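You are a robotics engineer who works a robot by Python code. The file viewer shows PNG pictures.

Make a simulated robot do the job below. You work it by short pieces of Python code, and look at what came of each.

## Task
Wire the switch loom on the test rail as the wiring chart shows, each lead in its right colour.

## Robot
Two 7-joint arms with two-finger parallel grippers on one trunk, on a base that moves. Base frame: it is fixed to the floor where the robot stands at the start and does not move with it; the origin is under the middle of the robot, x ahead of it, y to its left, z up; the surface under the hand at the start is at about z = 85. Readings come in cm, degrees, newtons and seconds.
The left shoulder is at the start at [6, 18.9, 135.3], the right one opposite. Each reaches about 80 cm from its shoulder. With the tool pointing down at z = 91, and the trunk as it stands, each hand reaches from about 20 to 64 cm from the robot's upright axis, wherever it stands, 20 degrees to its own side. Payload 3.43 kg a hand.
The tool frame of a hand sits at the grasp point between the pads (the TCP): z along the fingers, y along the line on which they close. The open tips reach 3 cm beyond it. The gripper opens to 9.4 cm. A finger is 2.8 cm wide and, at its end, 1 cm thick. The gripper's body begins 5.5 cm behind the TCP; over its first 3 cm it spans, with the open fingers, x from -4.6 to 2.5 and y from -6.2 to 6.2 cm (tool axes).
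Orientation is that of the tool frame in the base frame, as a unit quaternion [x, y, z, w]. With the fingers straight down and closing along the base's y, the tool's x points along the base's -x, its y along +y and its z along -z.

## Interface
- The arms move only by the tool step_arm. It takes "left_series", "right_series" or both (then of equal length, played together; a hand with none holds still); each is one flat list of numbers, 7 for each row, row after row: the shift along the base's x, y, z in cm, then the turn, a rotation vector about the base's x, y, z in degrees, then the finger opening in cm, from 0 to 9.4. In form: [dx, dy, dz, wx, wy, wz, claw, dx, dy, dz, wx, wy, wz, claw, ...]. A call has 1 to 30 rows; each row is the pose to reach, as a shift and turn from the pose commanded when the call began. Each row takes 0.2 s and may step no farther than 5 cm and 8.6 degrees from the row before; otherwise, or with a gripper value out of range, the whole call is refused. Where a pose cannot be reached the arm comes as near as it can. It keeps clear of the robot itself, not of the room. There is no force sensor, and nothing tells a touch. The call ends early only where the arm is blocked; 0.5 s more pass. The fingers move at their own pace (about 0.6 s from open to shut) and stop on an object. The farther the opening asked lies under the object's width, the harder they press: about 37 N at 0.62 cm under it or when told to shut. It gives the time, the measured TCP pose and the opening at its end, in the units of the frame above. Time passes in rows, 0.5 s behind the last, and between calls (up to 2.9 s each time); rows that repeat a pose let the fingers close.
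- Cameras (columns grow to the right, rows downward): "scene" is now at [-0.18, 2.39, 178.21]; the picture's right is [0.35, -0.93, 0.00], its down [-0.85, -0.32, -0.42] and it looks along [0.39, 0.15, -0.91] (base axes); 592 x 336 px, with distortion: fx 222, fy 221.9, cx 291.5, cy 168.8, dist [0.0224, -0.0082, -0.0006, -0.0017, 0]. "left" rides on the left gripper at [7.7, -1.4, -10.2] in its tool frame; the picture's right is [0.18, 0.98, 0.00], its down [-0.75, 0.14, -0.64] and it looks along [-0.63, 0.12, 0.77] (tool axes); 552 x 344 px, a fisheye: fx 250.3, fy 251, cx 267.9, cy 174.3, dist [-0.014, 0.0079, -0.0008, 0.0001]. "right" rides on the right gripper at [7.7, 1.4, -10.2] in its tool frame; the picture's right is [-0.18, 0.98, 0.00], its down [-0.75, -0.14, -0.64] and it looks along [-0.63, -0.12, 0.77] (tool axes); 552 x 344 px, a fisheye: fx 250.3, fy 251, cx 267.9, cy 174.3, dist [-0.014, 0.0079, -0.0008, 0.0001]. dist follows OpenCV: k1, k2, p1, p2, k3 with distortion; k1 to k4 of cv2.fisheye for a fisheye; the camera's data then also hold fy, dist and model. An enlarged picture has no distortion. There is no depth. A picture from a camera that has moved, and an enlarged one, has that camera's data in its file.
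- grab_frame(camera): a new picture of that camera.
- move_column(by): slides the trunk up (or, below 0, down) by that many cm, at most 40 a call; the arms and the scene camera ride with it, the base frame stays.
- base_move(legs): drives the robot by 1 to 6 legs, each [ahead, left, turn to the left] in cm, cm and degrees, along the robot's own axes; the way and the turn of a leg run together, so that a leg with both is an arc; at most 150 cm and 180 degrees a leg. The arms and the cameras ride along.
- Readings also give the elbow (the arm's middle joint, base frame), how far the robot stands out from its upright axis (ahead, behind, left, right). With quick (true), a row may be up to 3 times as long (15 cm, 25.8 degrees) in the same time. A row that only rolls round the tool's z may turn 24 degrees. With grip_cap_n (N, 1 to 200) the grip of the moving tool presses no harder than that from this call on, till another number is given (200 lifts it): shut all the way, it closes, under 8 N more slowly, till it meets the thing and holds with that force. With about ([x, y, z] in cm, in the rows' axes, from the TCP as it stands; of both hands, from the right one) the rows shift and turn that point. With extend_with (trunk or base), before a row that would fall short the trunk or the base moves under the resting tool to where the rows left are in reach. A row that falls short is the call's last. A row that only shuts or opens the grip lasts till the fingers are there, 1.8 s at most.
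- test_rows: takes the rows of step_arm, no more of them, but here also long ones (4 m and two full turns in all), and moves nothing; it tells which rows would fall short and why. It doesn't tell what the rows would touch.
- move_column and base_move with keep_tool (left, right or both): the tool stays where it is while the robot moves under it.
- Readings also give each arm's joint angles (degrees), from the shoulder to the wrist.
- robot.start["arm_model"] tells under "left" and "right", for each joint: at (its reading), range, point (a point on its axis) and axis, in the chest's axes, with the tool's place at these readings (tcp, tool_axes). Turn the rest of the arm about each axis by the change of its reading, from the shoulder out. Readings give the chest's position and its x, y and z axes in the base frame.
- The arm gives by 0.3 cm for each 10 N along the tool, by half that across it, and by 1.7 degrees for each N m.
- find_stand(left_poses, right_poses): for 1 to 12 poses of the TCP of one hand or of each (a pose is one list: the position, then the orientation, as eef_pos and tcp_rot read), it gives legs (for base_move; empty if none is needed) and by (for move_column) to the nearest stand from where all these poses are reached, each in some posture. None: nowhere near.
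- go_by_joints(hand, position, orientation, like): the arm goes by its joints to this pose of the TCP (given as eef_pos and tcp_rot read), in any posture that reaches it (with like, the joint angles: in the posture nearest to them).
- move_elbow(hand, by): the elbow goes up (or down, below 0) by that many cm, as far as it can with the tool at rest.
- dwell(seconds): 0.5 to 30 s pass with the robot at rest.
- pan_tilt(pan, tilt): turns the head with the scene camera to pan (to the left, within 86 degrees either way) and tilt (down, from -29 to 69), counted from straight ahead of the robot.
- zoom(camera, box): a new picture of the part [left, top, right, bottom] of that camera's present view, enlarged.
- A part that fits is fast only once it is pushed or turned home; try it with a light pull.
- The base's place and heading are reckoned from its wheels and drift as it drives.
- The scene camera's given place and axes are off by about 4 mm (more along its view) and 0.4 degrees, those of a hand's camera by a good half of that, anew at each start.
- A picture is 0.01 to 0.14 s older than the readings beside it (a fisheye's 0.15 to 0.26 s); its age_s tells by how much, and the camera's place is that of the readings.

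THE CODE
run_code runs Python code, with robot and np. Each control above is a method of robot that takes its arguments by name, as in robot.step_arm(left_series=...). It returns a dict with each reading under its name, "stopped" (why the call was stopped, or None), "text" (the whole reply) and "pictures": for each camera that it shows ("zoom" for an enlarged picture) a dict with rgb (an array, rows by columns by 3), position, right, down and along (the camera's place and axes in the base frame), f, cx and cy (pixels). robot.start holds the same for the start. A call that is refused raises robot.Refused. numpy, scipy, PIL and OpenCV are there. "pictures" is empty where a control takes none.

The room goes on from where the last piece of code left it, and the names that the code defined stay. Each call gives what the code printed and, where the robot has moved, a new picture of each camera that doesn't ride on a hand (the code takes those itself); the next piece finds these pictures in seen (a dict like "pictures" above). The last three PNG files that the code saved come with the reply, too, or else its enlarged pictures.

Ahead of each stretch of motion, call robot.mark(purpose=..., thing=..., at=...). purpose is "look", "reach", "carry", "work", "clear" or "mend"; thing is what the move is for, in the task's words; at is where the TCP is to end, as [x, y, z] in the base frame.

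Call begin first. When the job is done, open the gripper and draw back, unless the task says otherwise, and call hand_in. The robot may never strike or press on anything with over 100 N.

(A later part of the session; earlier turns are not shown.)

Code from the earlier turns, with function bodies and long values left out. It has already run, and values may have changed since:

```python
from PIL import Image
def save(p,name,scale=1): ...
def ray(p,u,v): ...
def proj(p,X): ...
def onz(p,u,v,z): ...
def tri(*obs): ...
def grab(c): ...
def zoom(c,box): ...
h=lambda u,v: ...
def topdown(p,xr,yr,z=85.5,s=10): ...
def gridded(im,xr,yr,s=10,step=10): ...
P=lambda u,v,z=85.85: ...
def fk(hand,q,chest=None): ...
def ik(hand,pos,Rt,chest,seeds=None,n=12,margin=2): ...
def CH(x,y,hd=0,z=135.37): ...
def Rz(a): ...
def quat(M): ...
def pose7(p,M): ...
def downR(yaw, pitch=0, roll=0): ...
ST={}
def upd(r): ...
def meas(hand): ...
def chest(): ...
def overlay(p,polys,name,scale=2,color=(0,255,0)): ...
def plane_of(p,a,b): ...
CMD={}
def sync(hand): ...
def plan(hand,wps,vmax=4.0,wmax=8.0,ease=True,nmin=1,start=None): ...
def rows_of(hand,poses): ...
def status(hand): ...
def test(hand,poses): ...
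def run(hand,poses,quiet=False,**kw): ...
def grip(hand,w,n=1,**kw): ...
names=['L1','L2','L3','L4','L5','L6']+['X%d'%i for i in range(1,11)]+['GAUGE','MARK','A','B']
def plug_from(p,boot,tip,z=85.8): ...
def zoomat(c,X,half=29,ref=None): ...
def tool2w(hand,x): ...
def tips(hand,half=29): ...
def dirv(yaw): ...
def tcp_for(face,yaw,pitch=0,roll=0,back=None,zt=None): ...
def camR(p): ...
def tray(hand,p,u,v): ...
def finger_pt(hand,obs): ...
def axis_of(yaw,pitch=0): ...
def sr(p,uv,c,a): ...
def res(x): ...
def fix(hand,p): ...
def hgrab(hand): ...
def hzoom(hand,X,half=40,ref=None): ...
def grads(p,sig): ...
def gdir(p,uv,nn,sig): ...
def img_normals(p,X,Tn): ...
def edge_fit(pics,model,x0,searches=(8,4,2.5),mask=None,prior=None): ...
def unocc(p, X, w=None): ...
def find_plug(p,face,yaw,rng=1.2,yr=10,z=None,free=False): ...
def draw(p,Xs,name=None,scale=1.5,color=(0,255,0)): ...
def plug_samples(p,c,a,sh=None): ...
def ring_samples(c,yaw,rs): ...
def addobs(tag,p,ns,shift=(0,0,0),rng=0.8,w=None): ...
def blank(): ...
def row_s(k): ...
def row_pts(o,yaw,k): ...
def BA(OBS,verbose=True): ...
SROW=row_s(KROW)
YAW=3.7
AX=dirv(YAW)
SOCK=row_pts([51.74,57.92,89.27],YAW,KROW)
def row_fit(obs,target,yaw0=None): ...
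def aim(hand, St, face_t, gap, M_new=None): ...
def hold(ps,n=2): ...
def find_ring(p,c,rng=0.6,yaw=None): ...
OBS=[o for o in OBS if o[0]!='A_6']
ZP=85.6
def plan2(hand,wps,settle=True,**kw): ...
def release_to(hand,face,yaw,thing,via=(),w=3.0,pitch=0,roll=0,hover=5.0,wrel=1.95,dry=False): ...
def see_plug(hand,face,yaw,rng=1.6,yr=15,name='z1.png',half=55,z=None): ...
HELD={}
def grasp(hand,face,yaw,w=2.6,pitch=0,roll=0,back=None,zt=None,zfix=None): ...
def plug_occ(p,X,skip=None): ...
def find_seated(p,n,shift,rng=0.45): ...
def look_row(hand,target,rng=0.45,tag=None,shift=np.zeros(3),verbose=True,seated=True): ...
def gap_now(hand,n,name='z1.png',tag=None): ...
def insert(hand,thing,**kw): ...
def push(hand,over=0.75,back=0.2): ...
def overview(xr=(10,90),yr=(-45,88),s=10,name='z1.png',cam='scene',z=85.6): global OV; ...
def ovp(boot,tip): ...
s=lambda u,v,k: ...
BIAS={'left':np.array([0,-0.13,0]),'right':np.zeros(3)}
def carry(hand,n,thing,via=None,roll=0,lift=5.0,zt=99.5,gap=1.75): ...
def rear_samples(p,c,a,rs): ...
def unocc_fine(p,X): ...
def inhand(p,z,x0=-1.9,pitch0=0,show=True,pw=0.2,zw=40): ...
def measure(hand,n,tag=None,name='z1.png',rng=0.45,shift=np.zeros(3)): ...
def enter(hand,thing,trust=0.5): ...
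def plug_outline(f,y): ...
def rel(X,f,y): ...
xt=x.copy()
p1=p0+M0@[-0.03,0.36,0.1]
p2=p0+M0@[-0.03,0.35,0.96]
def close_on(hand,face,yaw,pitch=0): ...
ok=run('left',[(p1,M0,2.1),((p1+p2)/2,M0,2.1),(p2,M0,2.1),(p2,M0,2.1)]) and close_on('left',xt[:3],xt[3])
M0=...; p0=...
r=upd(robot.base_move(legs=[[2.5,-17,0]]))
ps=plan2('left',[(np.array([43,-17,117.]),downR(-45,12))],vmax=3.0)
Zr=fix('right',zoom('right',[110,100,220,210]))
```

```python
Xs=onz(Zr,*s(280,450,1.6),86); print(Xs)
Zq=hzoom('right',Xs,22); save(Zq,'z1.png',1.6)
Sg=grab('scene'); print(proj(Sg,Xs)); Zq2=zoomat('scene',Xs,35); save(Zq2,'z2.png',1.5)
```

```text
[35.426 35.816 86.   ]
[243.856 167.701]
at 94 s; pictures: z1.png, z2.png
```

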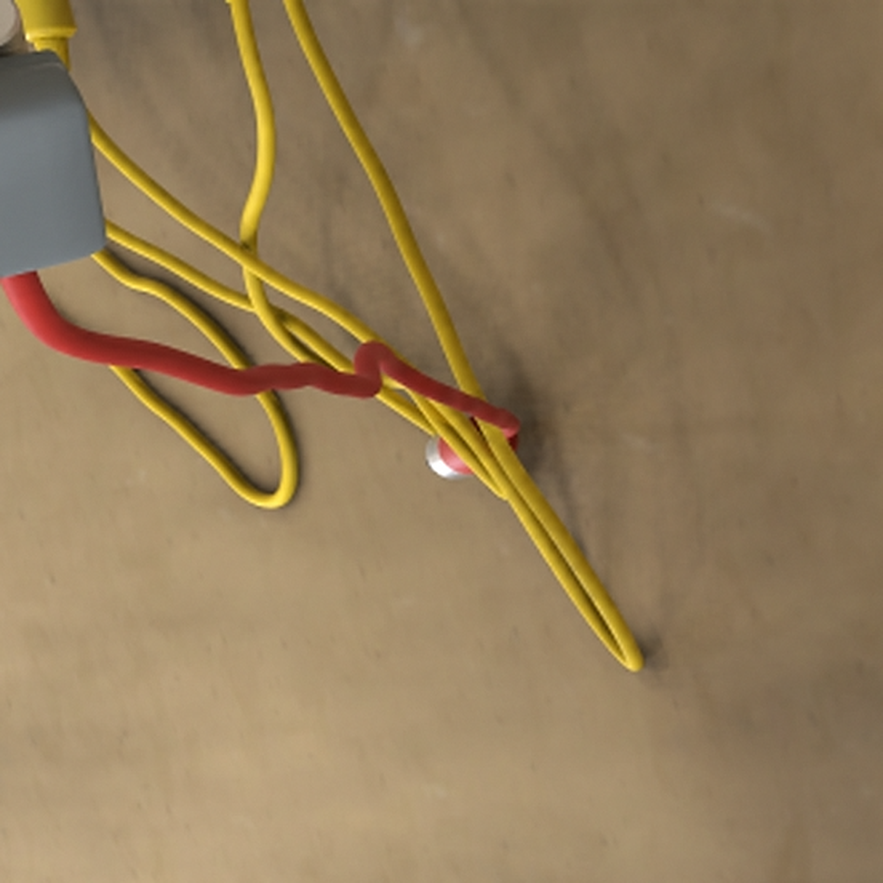

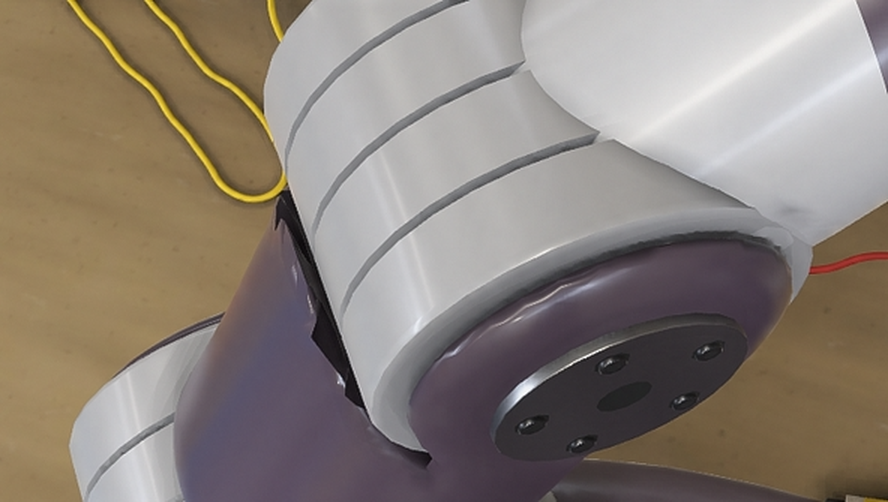

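```python
ps=plan2('left',[(np.array([47,-25,127.]),downR(-50,33))],vmax=3.0)
if 'every row' in test('left',ps): run('left',ps)
Zr=fix('right',zoom('right',[120,110,200,190])); save(Zr,'z2.png',1.6)
```

```text
every row is in reach
left t 96.0 pos [ 47.06 -25.33 126.85] err [ 0.06 -0.33 -0.15] rot err [ 0.178 -0.083  0.611] grip 1.37 q [-47.8, 29.7, 16.3, 81.2, 3.0, 19.8, -4.5] chest [3.31, -2.45, 135.51]
at 96 s; pictures: scene, z2.png
```

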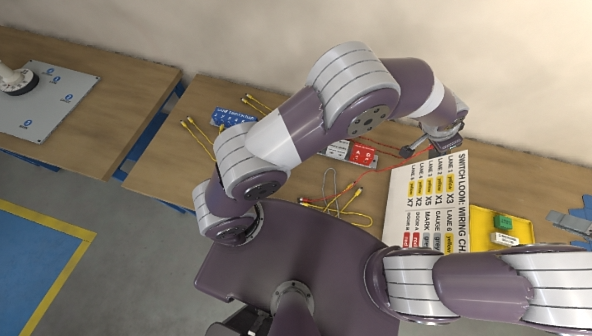

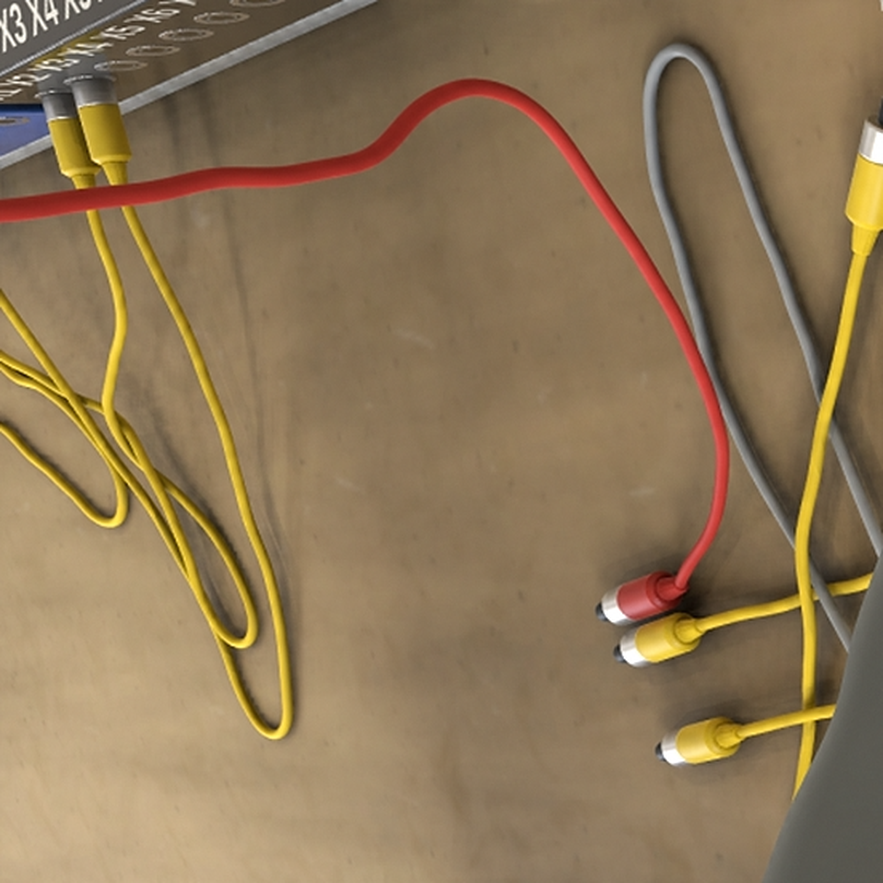

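```python
SOCK_A={n:v.copy() for n,v in SOCK.items()}; YAW_A=YAW
REF_S={o[1]:onz(o[2],*o[3],89.27) for o in OBS if o[0]=='A_S'}
_r=np.array([REF_S[n] for n in names]); _m=np.array([SOCK_A[n] for n in names]); _k=np.polyfit([SROW[n] for n in names],_r-_m,1)
SC_OFF={n:_k[0]*SROW[n]+_k[1] for n in names}; print(SC_OFF['L1'],SC_OFF['B'])
def scene_drift(ns,rng=0.8):
    ref=grab('scene'); D=[];ims=[]
    for n in ns:
        Z=zoomat('scene',SOCK[n],20,ref); c,er,k=find_ring(Z,SOCK[n]+SC_OFF[n],rng); X=onz(Z,*proj(Z,c),89.27)
        D.append(X-SC_OFF[n]-SOCK[n]); print(n,D[-1],round(er,2),k); ims.append(draw(Z,[ring_samples(c,YAW,[.95])[0]],scale=1)[100:-100,200:-200])
    m=min(i.shape[0] for i in ims); Image.fromarray(np.hstack([i[:m] for i in ims])).save('z1.png'); return np.array(D)
D=scene_drift(['L1','GAUGE','MARK','A','B'])
```

```text
[ 0.094 -0.1    0.   ] [-0.154 -0.233 -0.   ]
L1 [ 0.135 -0.252  0.   ] 0.37 37
GAUGE [ 0.137 -0.31   0.   ] 0.13 48
MARK [ 0.139 -0.296  0.   ] 0.15 48
A [ 0.164 -0.301  0.   ] 0.44 35
B [ 0.16  -0.292  0.   ] 0.33 38
at 99 s; pictures: z1.png
```

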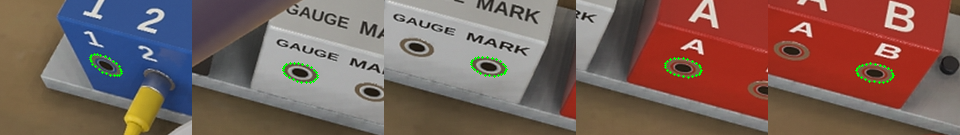

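```python
for n in names: SOCK[n]=SOCK[n]+[0.15,-0.29,0]
def goto_socket(hand,n,via,roll=0,gap=1.75,thing=None,dry=False):
    Hd=HELD[hand]; M=downR(YAW,Hd['pitch'],roll); S=SOCK[n]
    tgt=S-(gap-Hd['x'])*AX-Hd['z']*M[:,2]+BIAS[hand]; ab=tgt-4.0*M[:,2]-0.7*AX
    ps=plan2(hand,via+[(ab,M),(tgt,M)],vmax=3.6,wmax=7.5)
    if 'every row' not in test(hand,ps+[(tgt+(gap+0.9)*AX,M,0)]) or dry: return False
    robot.mark(purpose='carry',thing=thing,at=[float(v) for v in tgt+gap*AX])
    return run(hand,ps)
via=[(np.array([48,-15,109.]),downR(-20,12))]
goto_socket('left','A',via,dry=True); goto_socket('left','A',via,roll=-8,dry=True)
for rl in (0,-8,-14):
    M=downR(YAW,0,rl); print(rl,[q.round(0) for q in ik('left',SOCK['A']-0.8*AX-2.6*M[:,2],M,chest(),seeds=[np.array([-30,70,30,45,0,35,35.])],n=0)])
```

```text
every row is in reach
every row is in reach
0 [array([-30.,  95.,   8.,  26.,   0.,  50.,  33.])]
-8 [array([-27.,  87.,  18.,  31.,  11.,  41.,  23.])]
-14 [array([-25.,  83.,  24.,  31.,  21.,  37.,  12.])]
at 99 s; pictures: scene
```

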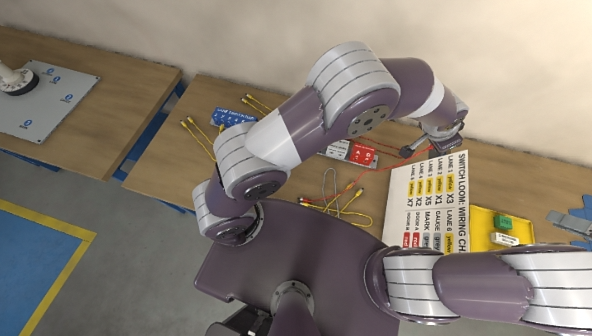

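```python
if goto_socket('left','A',via,roll=-8,thing='red plug to DOOR A'): measure('left','A','C_1',rng=0.6)
```

```text
every row is in reach
left t 102.1 pos [ 53.12 -10.54  91.59] err [ 0.165 -0.333 -0.277] rot err [0.53  0.297 0.303] grip 1.37 q [-29.5, 83.8, 13.5, 46.1, 12.1, 33.2, 23.3] chest [3.36, -2.42, 135.51]
 row ['MARK', 'GAUGE', 'X10', 'X9', 'X8', 'X7'] res [0.1 0.1 0.1 0.1 0.2 0.2] S [ 56.297 -10.313  89.113   3.648  -0.029] sd [0.021 0.013 0.025]
 socket in tool [-3.352  0.353  2.401] axis [-1.    -0.005 -0.004]
 in hand: face x -1.566 y -0.008 z 2.334 yaw -0.13 pitch 1.87 tip [-2.765 -0.014  2.244] res 0.37 n 55
 pin to hole: along 0.570, across [-0.002  0.37   0.135]
at 102 s; pictures: scene, z1.png
```

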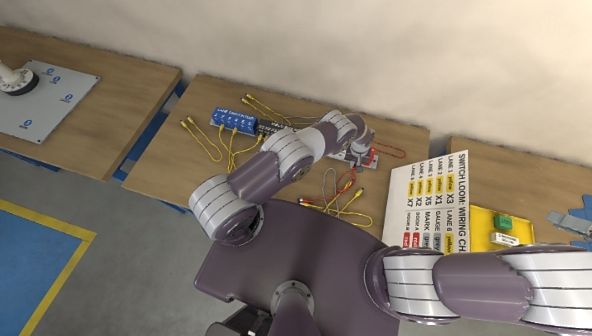

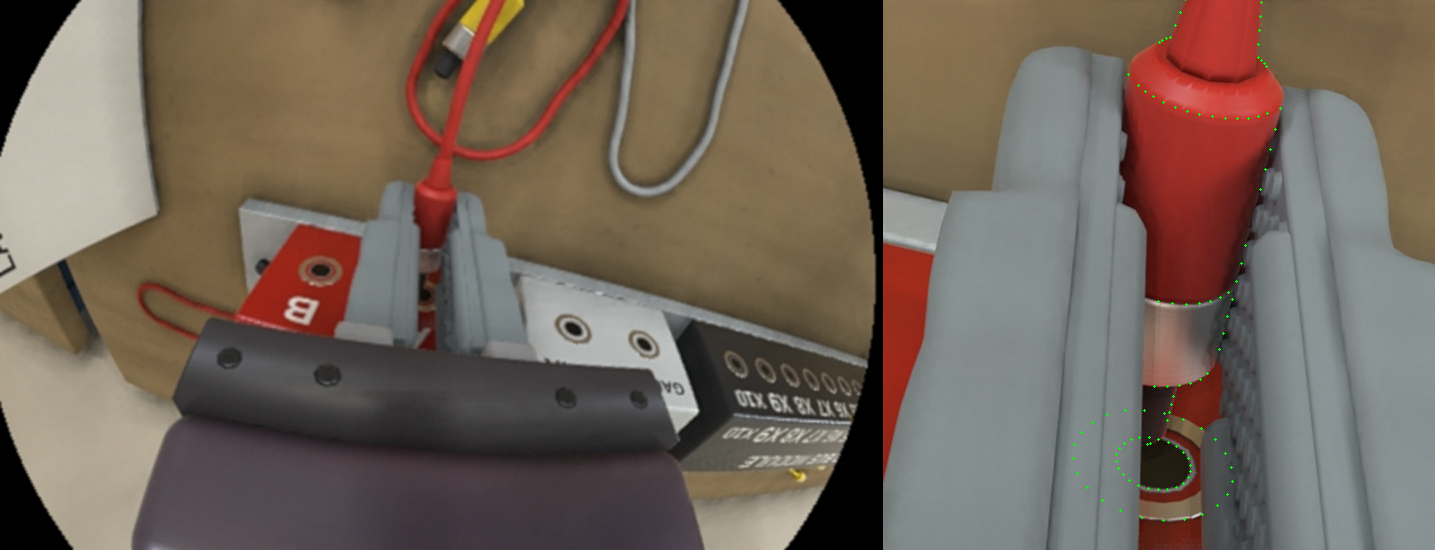

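```python
B1=hzoom('left',tool2w('left',[-0.3,0,2.4]),50)
for z0 in (2.2,2.35,2.5): inhand(B1,z0,-1.55,zw=1)
c,a,X=inhand(B1,2.3,-1.55,zw=1); draw(B1,[X],'z1.png',1.7)
```

```text
in hand: face x -1.583 y -0.001 z 2.362 yaw -0.22 pitch 2.87 tip [-2.779 -0.012  2.223] res 0.45 n 68
 in hand: face x -1.550 y -0.008 z 2.304 yaw -0.08 pitch 1.98 tip [-2.749 -0.012  2.209] res 0.34 n 68
 in hand: face x -1.549 y -0.008 z 2.303 yaw -0.07 pitch 1.96 tip [-2.748 -0.011  2.209] res 0.39 n 67
 in hand: face x -1.574 y -0.002 z 2.349 yaw -0.17 pitch 2.65 tip [-2.771 -0.01   2.221] res 0.53 n 71
at 102 s; pictures: z1.png
```

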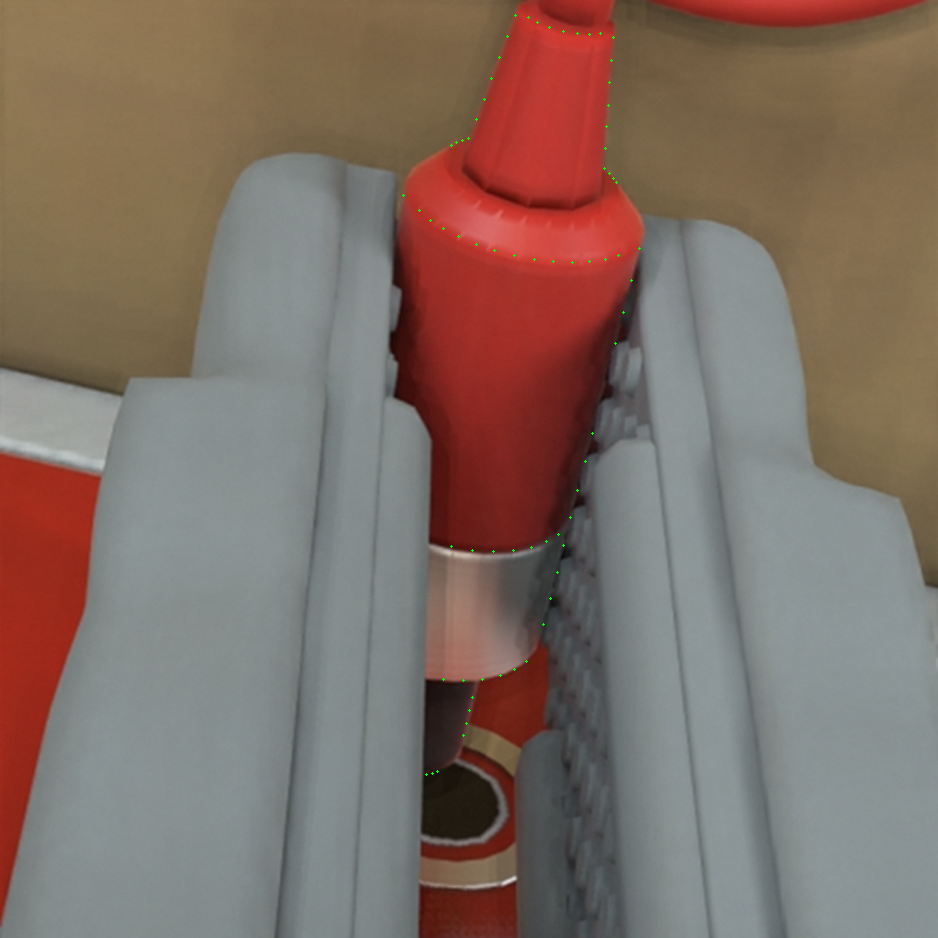

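```python
c,a,X=inhand(B1,2.33,-1.55,zw=20); HELD['left'].update(c=c+[-0.015,0,0.025],a=a,z=2.35,x=-1.56)
insert('left','red plug into DOOR A')
overview(xr=(10,62),yr=(-30,60),s=14,name='z2.png')
```

```text
in hand: face x -1.554 y -0.007 z 2.309 yaw -0.09 pitch 2.02 tip [-2.752 -0.011  2.211] res 0.33 n 68
 lateral [-0.02   0.352 -0.133] turn [0.    1.773 0.   ]
 gap 0.851 across [-0.001 -0.006  0.029] socket in tool [-2.42  -0.014  2.277]
left t 104.9 pos [ 54.67 -10.07  91.79] err [ 0.084 -0.318  0.052] rot err [-0.098  0.196 -0.142] grip 1.37 q [-27.7, 89.0, 9.4, 40.2, 12.6, 39.5, 21.3] chest [3.47, -2.38, 135.33]
 gap 0.088 across [-0.001 -0.006  0.021] socket in tool [-1.656 -0.015  2.297]
at 105 s; pictures: scene, z1.png, z2.png
```

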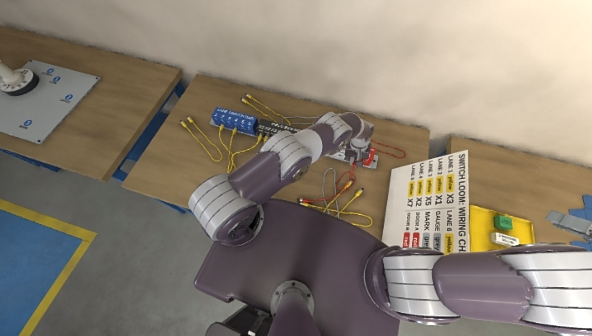

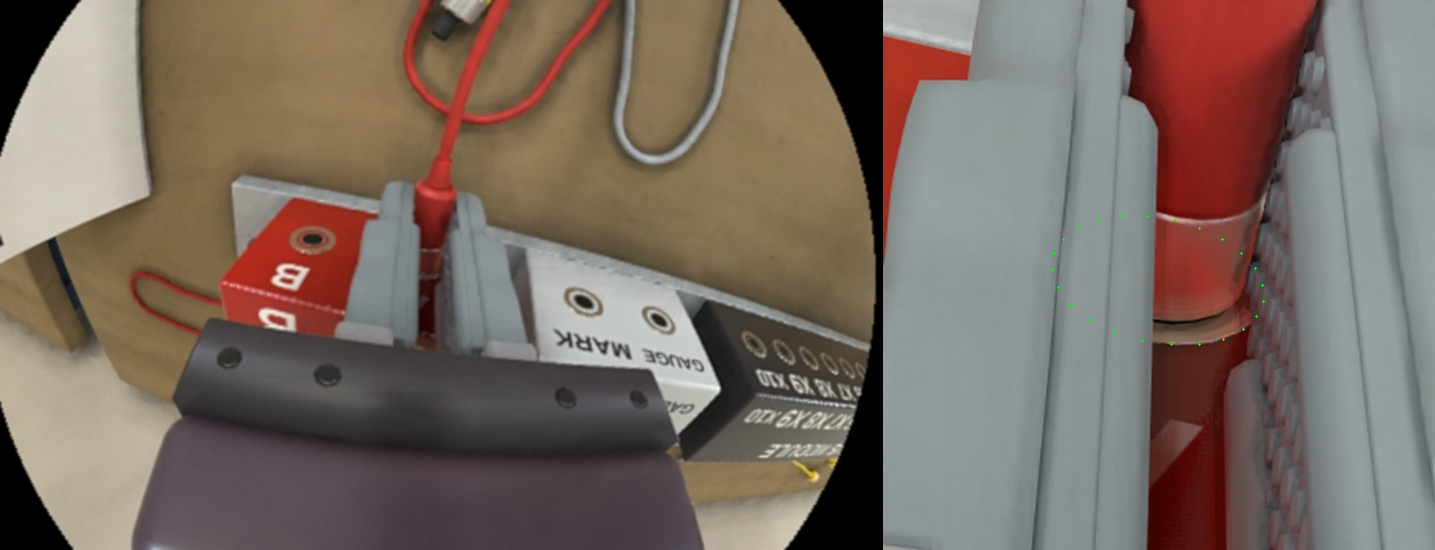

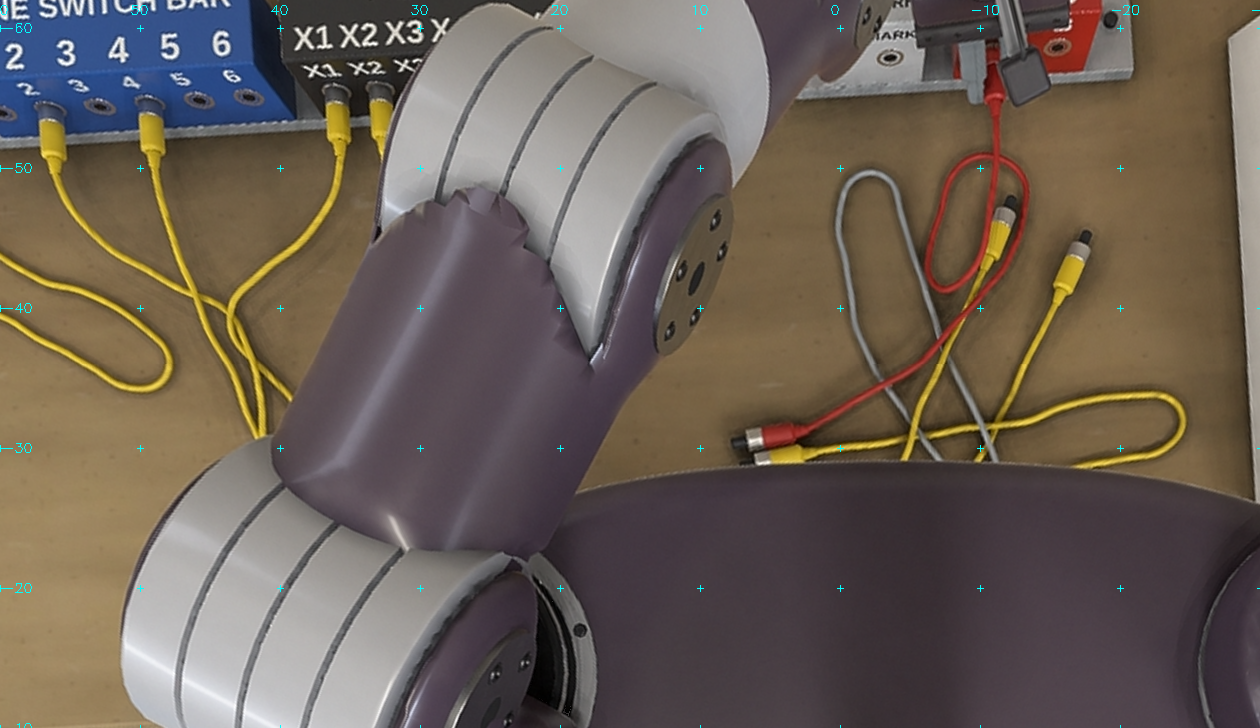

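```python
push('left',over=1.0)
```

```text
left t 106.8 pos [ 54.68 -10.07  91.78] err [ 0.094 -0.318  0.042] rot err [ 0.021  0.094 -0.021] grip 1.37 q [-27.7, 89.1, 9.3, 40.1, 12.5, 39.5, 21.4] chest [3.42, -2.38, 135.33]
 gap 0.075 across [-0.001 -0.005  0.02 ] socket in tool [-1.643 -0.015  2.296]
at 107 s; pictures: scene, z1.png
```

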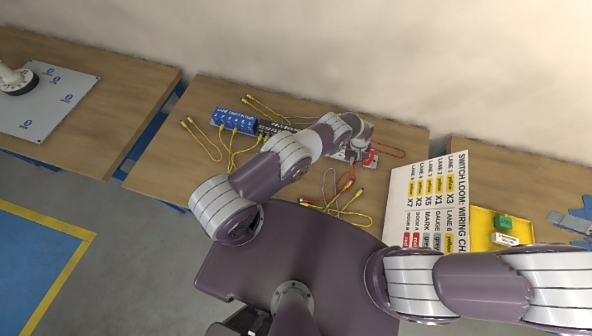

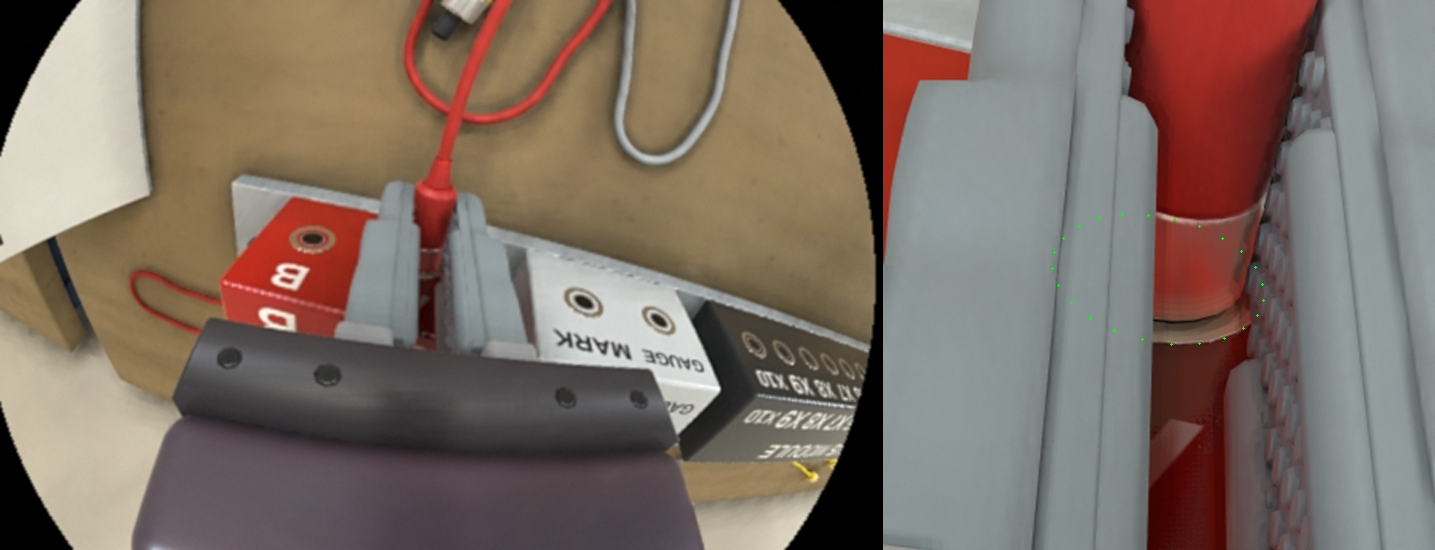

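```python
Hd=HELD['left']; F=Hd['flush']; ax=Hd['ax']; p0,M,_=CMD['left']
robot.mark(purpose='mend',thing='red plug in DOOR A',at=[float(v) for v in F-0.4*ax])
pb=F-0.5*ax
run('left',[(p0+0.1*ax,M,1.95),(p0+0.1*ax,M,1.95),(pb,M,1.95),(pb,M,1.95),(pb,M,0.0)])
G,St,at,x=look_row('left','A',verbose=False); print(St)
B1=hzoom('left',tool2w('left',[-0.6,0,2.4]),50); c,a,X=inhand(B1,St[2]-0.03,St[0]+0.08,zw=60); draw(B1,[X],'z2.png',1)
Hd.update(c=c+[-0.015,0,0.025],a=a); g_=(St-Hd['c'])@at; print('gap',g_); Hd['flush']=pb+0.08*ax
push('left',over=0.8)
```

```text
left t 108.5 pos [ 54.31 -10.11  91.87] err [ 0.024 -0.339  0.133] rot err [ 0.135  0.097 -0.022] grip 1.37 q [-27.9, 87.7, 10.3, 41.5, 12.6, 38.6, 21.5] chest [3.48, -2.33, 135.43]
[-1.986 -0.02   2.44 ]
 in hand: face x -1.869 y -0.018 z 2.431 yaw -0.10 pitch 1.58 tip [-3.068 -0.024  2.346] res 0.38 n 64
gap 0.10091214059385582
left t 110.5 pos [ 54.29 -10.11  91.77] err [ 0.124 -0.331  0.033] rot err [ 0.028 -0.135 -0.005] grip 1.37 q [-27.9, 87.6, 10.4, 41.5, 12.5, 38.3, 21.5] chest [3.5, -2.33, 135.42]
 gap 0.013 across [-0.001  0.005  0.028] socket in tool [-1.897 -0.017  2.432]
 SEATED A
at 110 s; pictures: scene, z2.png, z1.png
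```

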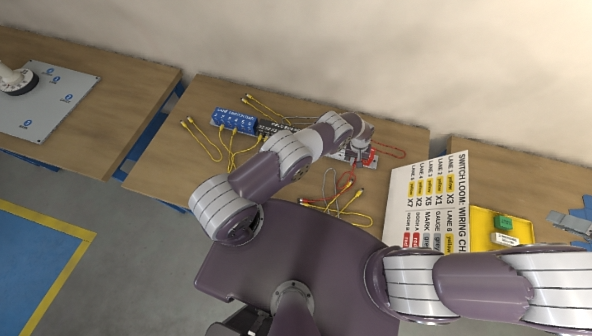

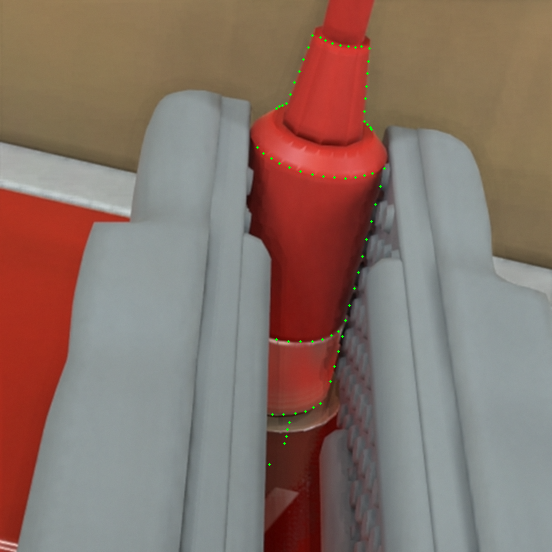

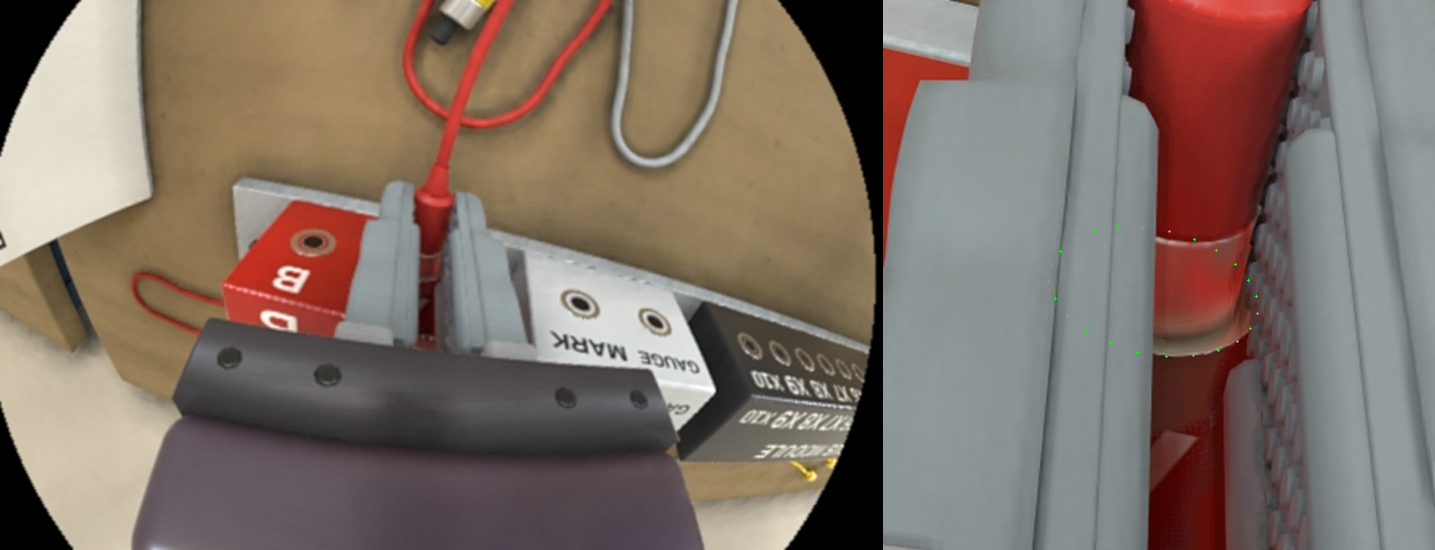

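```python
BACK=2.0
Zr=hzoom('right',np.array([28,-2,85.6]),40); save(Zr,'z2.png',1.6)
f0,y0=find_plug(Zr,np.array([25.0,5.0,85.6]),100,rng=1.6,yr=10)
draw(Zr,[plug_samples(Zr,f0,dirv(y0))[0]],'z2.png',1.6)
release_to('left',f0+[0,-0.5,0],y0,'yellow lead for LANE 6',dry=True)
```

```text
plug [24.411  5.498 85.6  ] yaw 104.3 res 0.29 n 69
every row is in reach
at 110 s; pictures: scene, z2.png
```

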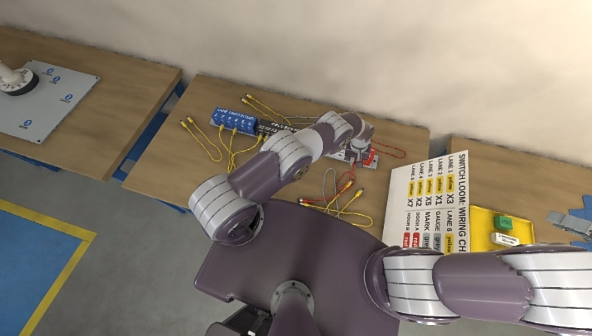

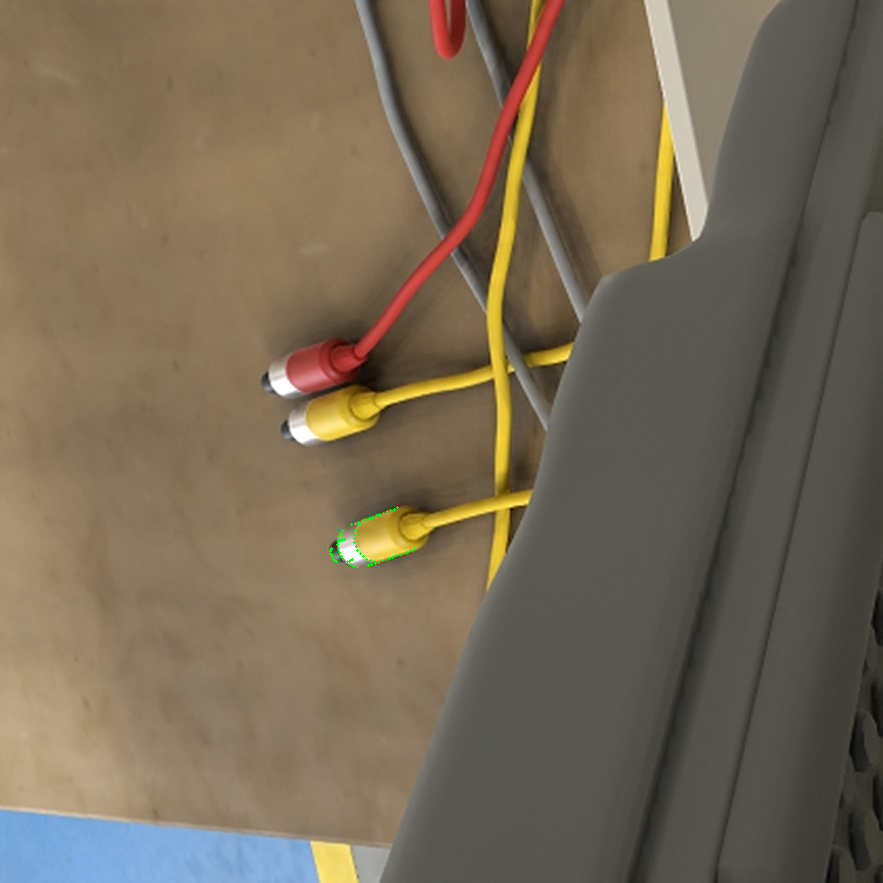

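```python
f0=f0+[0,-0.5,0]
if release_to('left',f0,y0,'yellow lead for LANE 6'): face,yaw=see_plug('left',f0,y0)
overview(xr=(14,58),yr=(-30,12),s=22,name='z2.png',cam='left')
```

```text
every row is in reach
left t 115.9 pos [24.79  2.7  93.05] err [-0.115 -0.36  -0.02 ] rot err [ 0.141  0.181 -0.074] grip 2.97 q [-42.1, 15.6, 90.8, 75.7, -1.4, -2.0, 147.4] chest [3.32, -2.35, 133.3]
plug [24.721  4.849 85.6  ] yaw 103.4 res 0.24 n 75
 level [ 24.7     4.893  85.532 103.339] 0.25 75
 free [ 24.707   4.872  85.563 103.384  -0.337] 0.23 75
 by command frame [24.79   4.984 85.659]
at 116 s; pictures: scene, z1.png, z2.png
```

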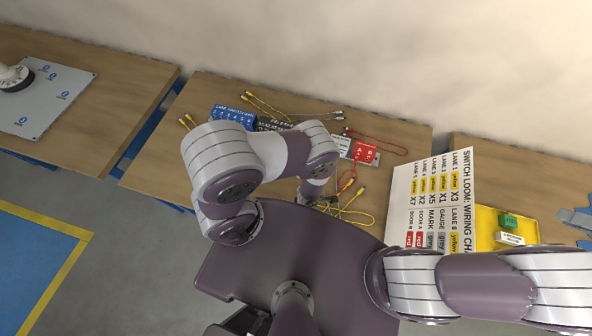

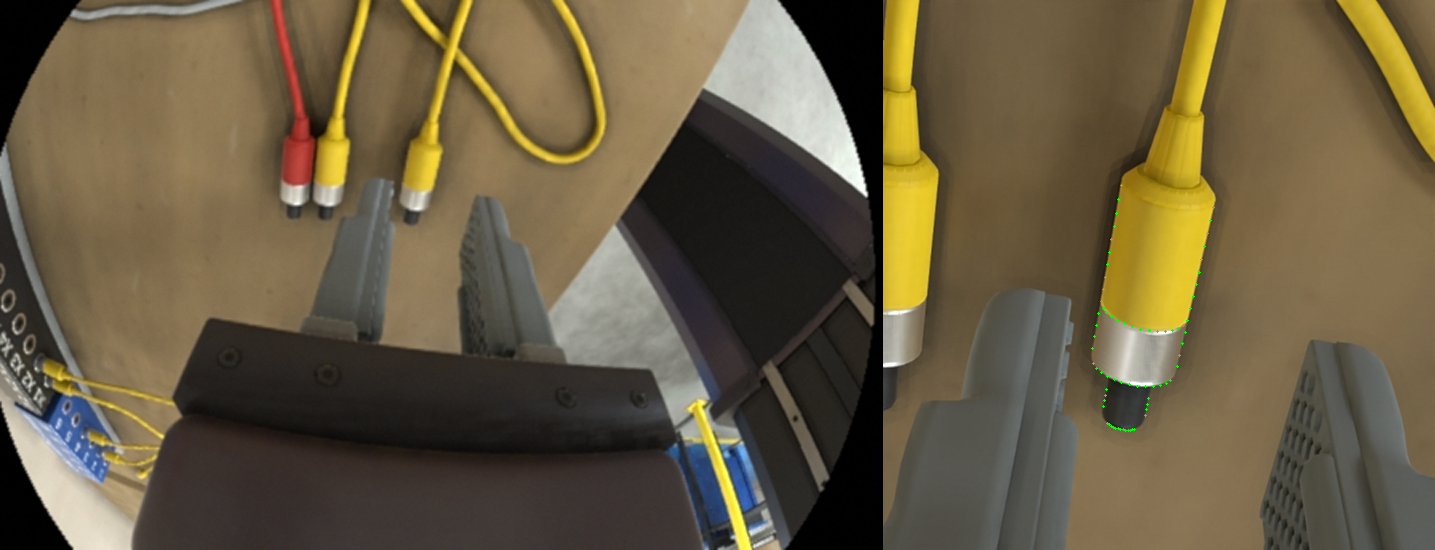

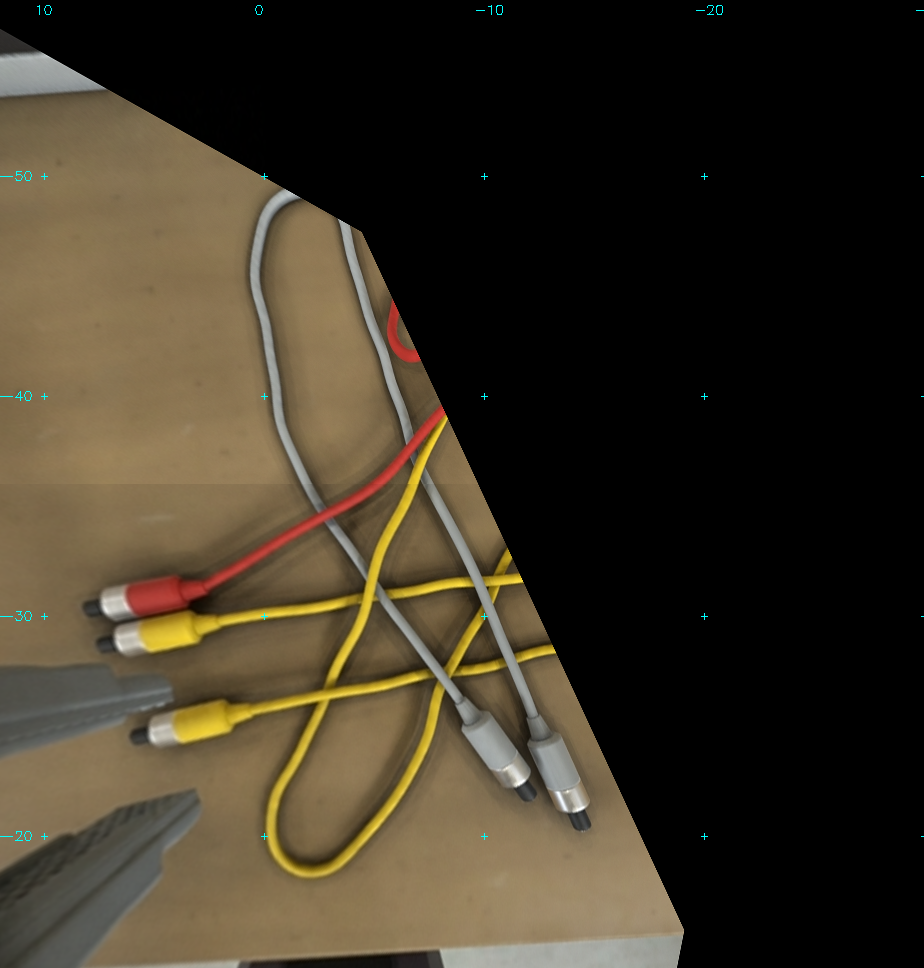

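```python
def grasp(hand,face,yaw,w=2.6,pitch=0,roll=0,back=None,zt=None,zfix=None):
    face=np.array([face[0],face[1],(face[2]+2*ZP)/3 if zfix is None else zfix])
    p,M=tcp_for(face,yaw,pitch,roll,back,zt)
    if not run(hand,plan2(hand,[(p-2.2*M[:,2],M,w),(p,M,w)],vmax=2.2),quiet=True): return False
    return close_on(hand,face,yaw,pitch)
BIAS['left']=np.array([0,0.1,0.0])
ok=grasp('left',face,yaw)
if ok and carry('left','X4','yellow plug to X4'): measure('left','X4','C_2',rng=0.6)
```

```text
plug [24.795  4.828 85.6  ] yaw 103.5 res 0.28 n 75
 before closing: face in tool [-1.921  0.01   2.445] axis [-1.    -0.005  0.005] z at grip 2.435 res 0.28 n 75
left t 117.8 pos [25.2   2.84 87.99] err [-0.052 -0.198 -0.1  ] rot err [ 0.142  0.18  -0.104] grip 1.36 q [-41.2, 34.8, 82.3, 70.9, -0.6, -7.9, 144.8] chest [3.23, -2.34, 133.14]
every row is in reach
left t 122.2 pos [50.25 25.13 91.6 ] err [-0.042 -0.43  -0.105] rot err [ 0.222  0.237 -0.031] grip 1.36 q [11.2, 62.6, 35.7, 61.2, -0.8, 20.7, -7.0] chest [3.37, -2.23, 134.82]
 row ['X2', 'X6', 'X1', 'X7', 'X8', 'L6', 'X9'] res [0.9 0.2 0.3 0.5 0.3 0.2 0.1] S [54.114 25.538 89.305  3.706 -0.06 ] sd [0.002 0.002 0.002]
 socket in tool [-3.586  0.193  2.28 ] axis [-1.    -0.    -0.003]
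 in hand: face x -1.909 y -0.022 z 2.388 yaw 0.15 pitch -0.10 tip [-3.109 -0.014  2.393] res 0.46 n 66
 pin to hole: along 0.462, across [ 0.     0.207 -0.137]
at 123 s; pictures: scene, z1.png
```

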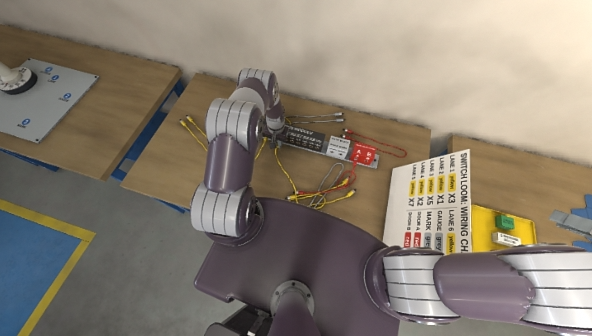

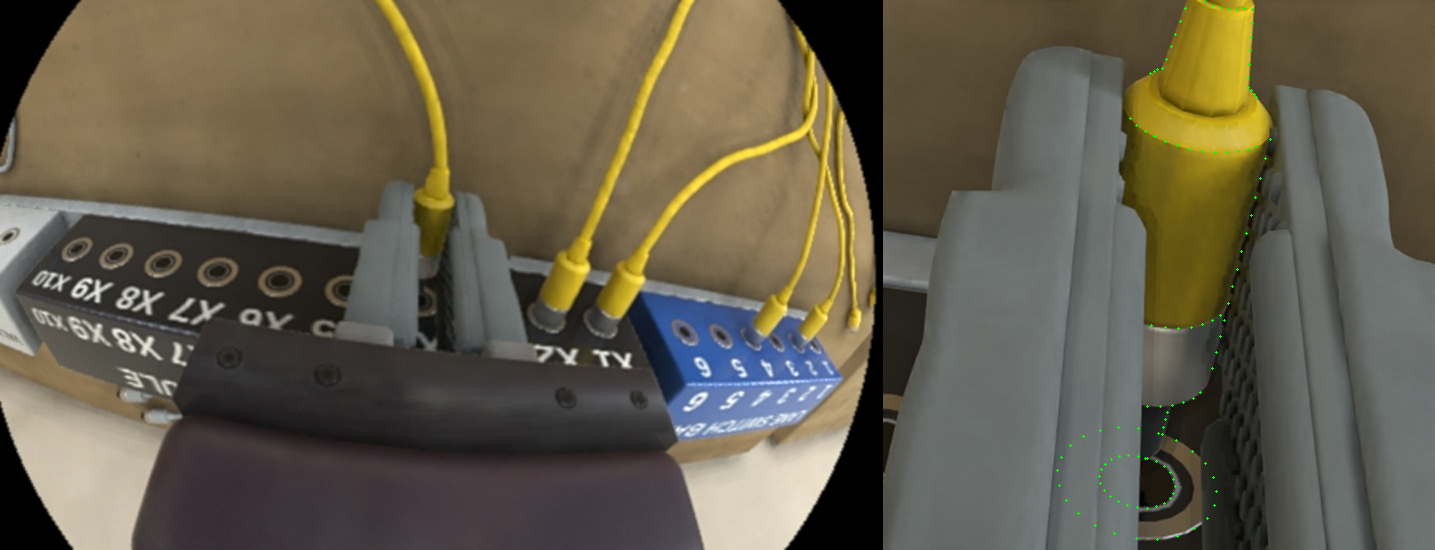

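```python
insert('left','yellow plug into X4')
def rebase(hand,d): p,M,g_=CMD[hand]; CMD[hand]=(p+np.array(d),M,g_)
rebase('left',[0.05,-0.3,-0.08]); BIAS['left']=np.zeros(3)
overview(xr=(18,62),yr=(-28,30),s=19,name='z2.png')
```

```text
lateral [-0.014  0.206  0.137] turn [0. 0. 0.]
 drop X2 4.3
 gap 0.924 across [-0.     0.019  0.048] socket in tool [-2.849  0.004  2.456]
left t 125.5 pos [51.88 25.57 91.7 ] err [ 0.143 -0.29  -0.144] rot err [ 0.107  0.233 -0.263] grip 1.36 q [11.4, 64.7, 33.4, 58.4, -0.3, 23.5, -7.9] chest [3.64, -2.28, 134.7]
 drop X1 2.4
 gap 0.025 across [-0.    0.01  0.04] socket in tool [-1.949 -0.007  2.456]
 SEATED X4
at 126 s; pictures: scene, z1.png, z2.png
```

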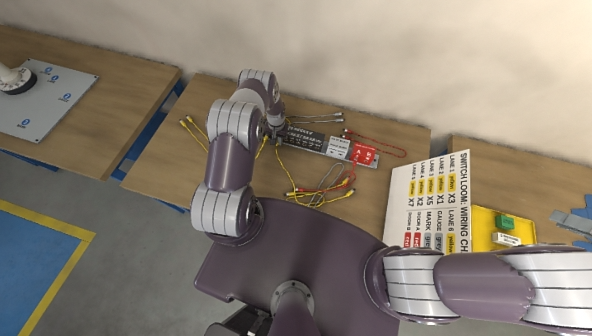

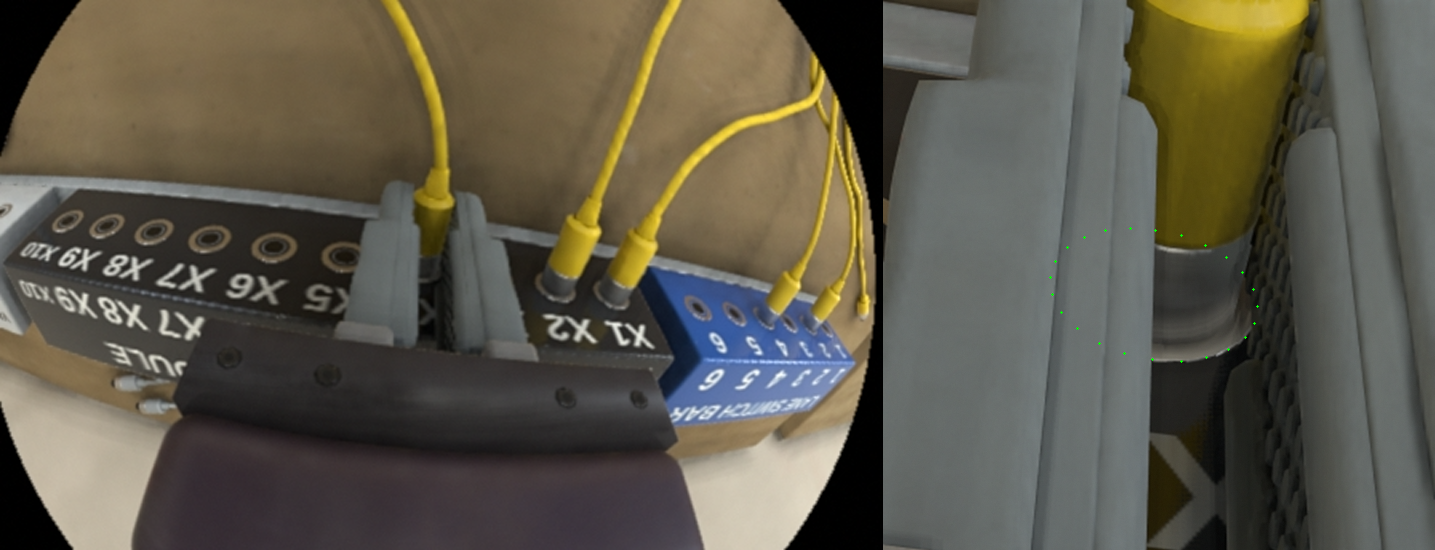

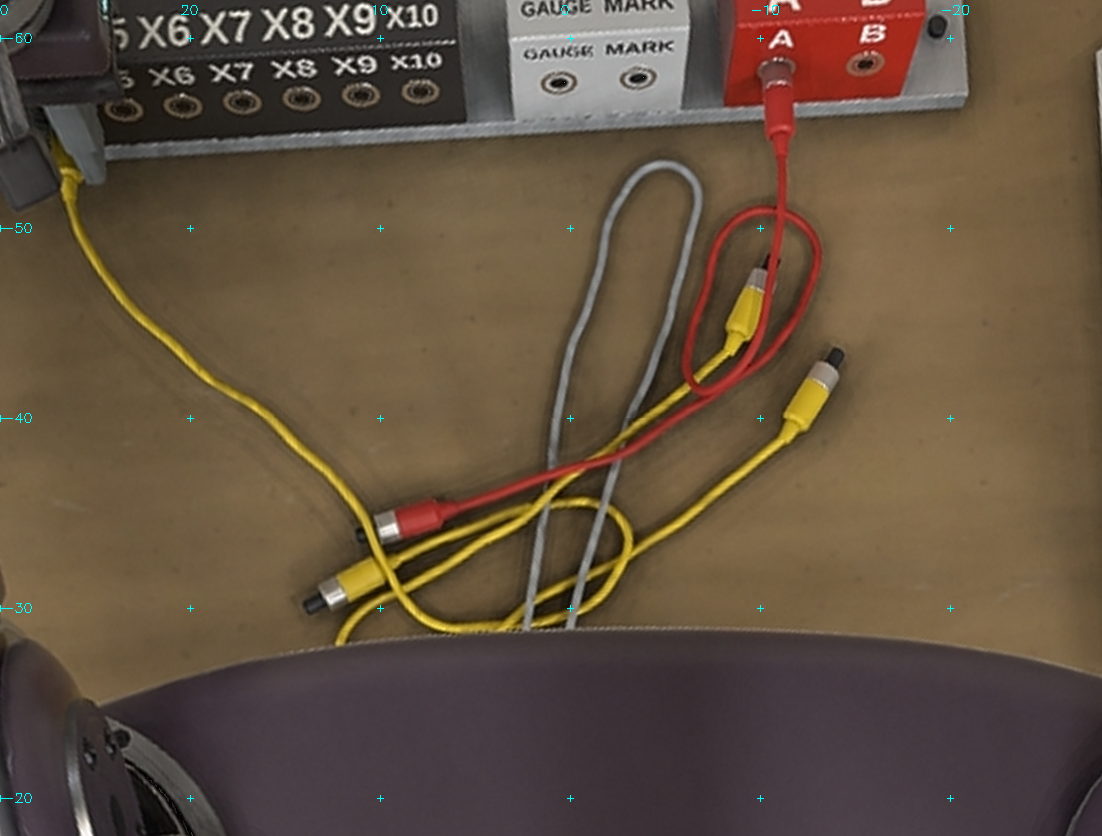

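```python
f0,y0=ovp((458,508),(357,536))
if release_to('left',f0,y0,'red lead, other plug, for X10',hover=6): face,yaw=see_plug('left',f0,y0)
overview(xr=(20,44),yr=(-4,22),s=34,name='z2.png',cam='left')
```

```text
(array([34.099, 10.094, 85.6  ]), 105.49484859913863) len 5.5
every row is in reach
left t 130.0 pos [34.49  8.28 94.14] err [-0.143  0.113  0.07 ] rot err [0.069 0.091 0.353] grip 2.97 q [-18.9, 41.7, 54.0, 90.1, -0.4, -5.8, 124.9] chest [3.37, -2.29, 135.08]
plug [34.279 10.168 85.6  ] yaw 107.1 res 0.34 n 70
 level [ 34.255  10.227  85.49  107.011] 0.27 68
 free [ 34.264  10.203  85.526 107.047  -0.489] 0.25 69
 by command frame [34.22  10.14  85.545]
at 130 s; pictures: scene, z1.png, z2.png
```

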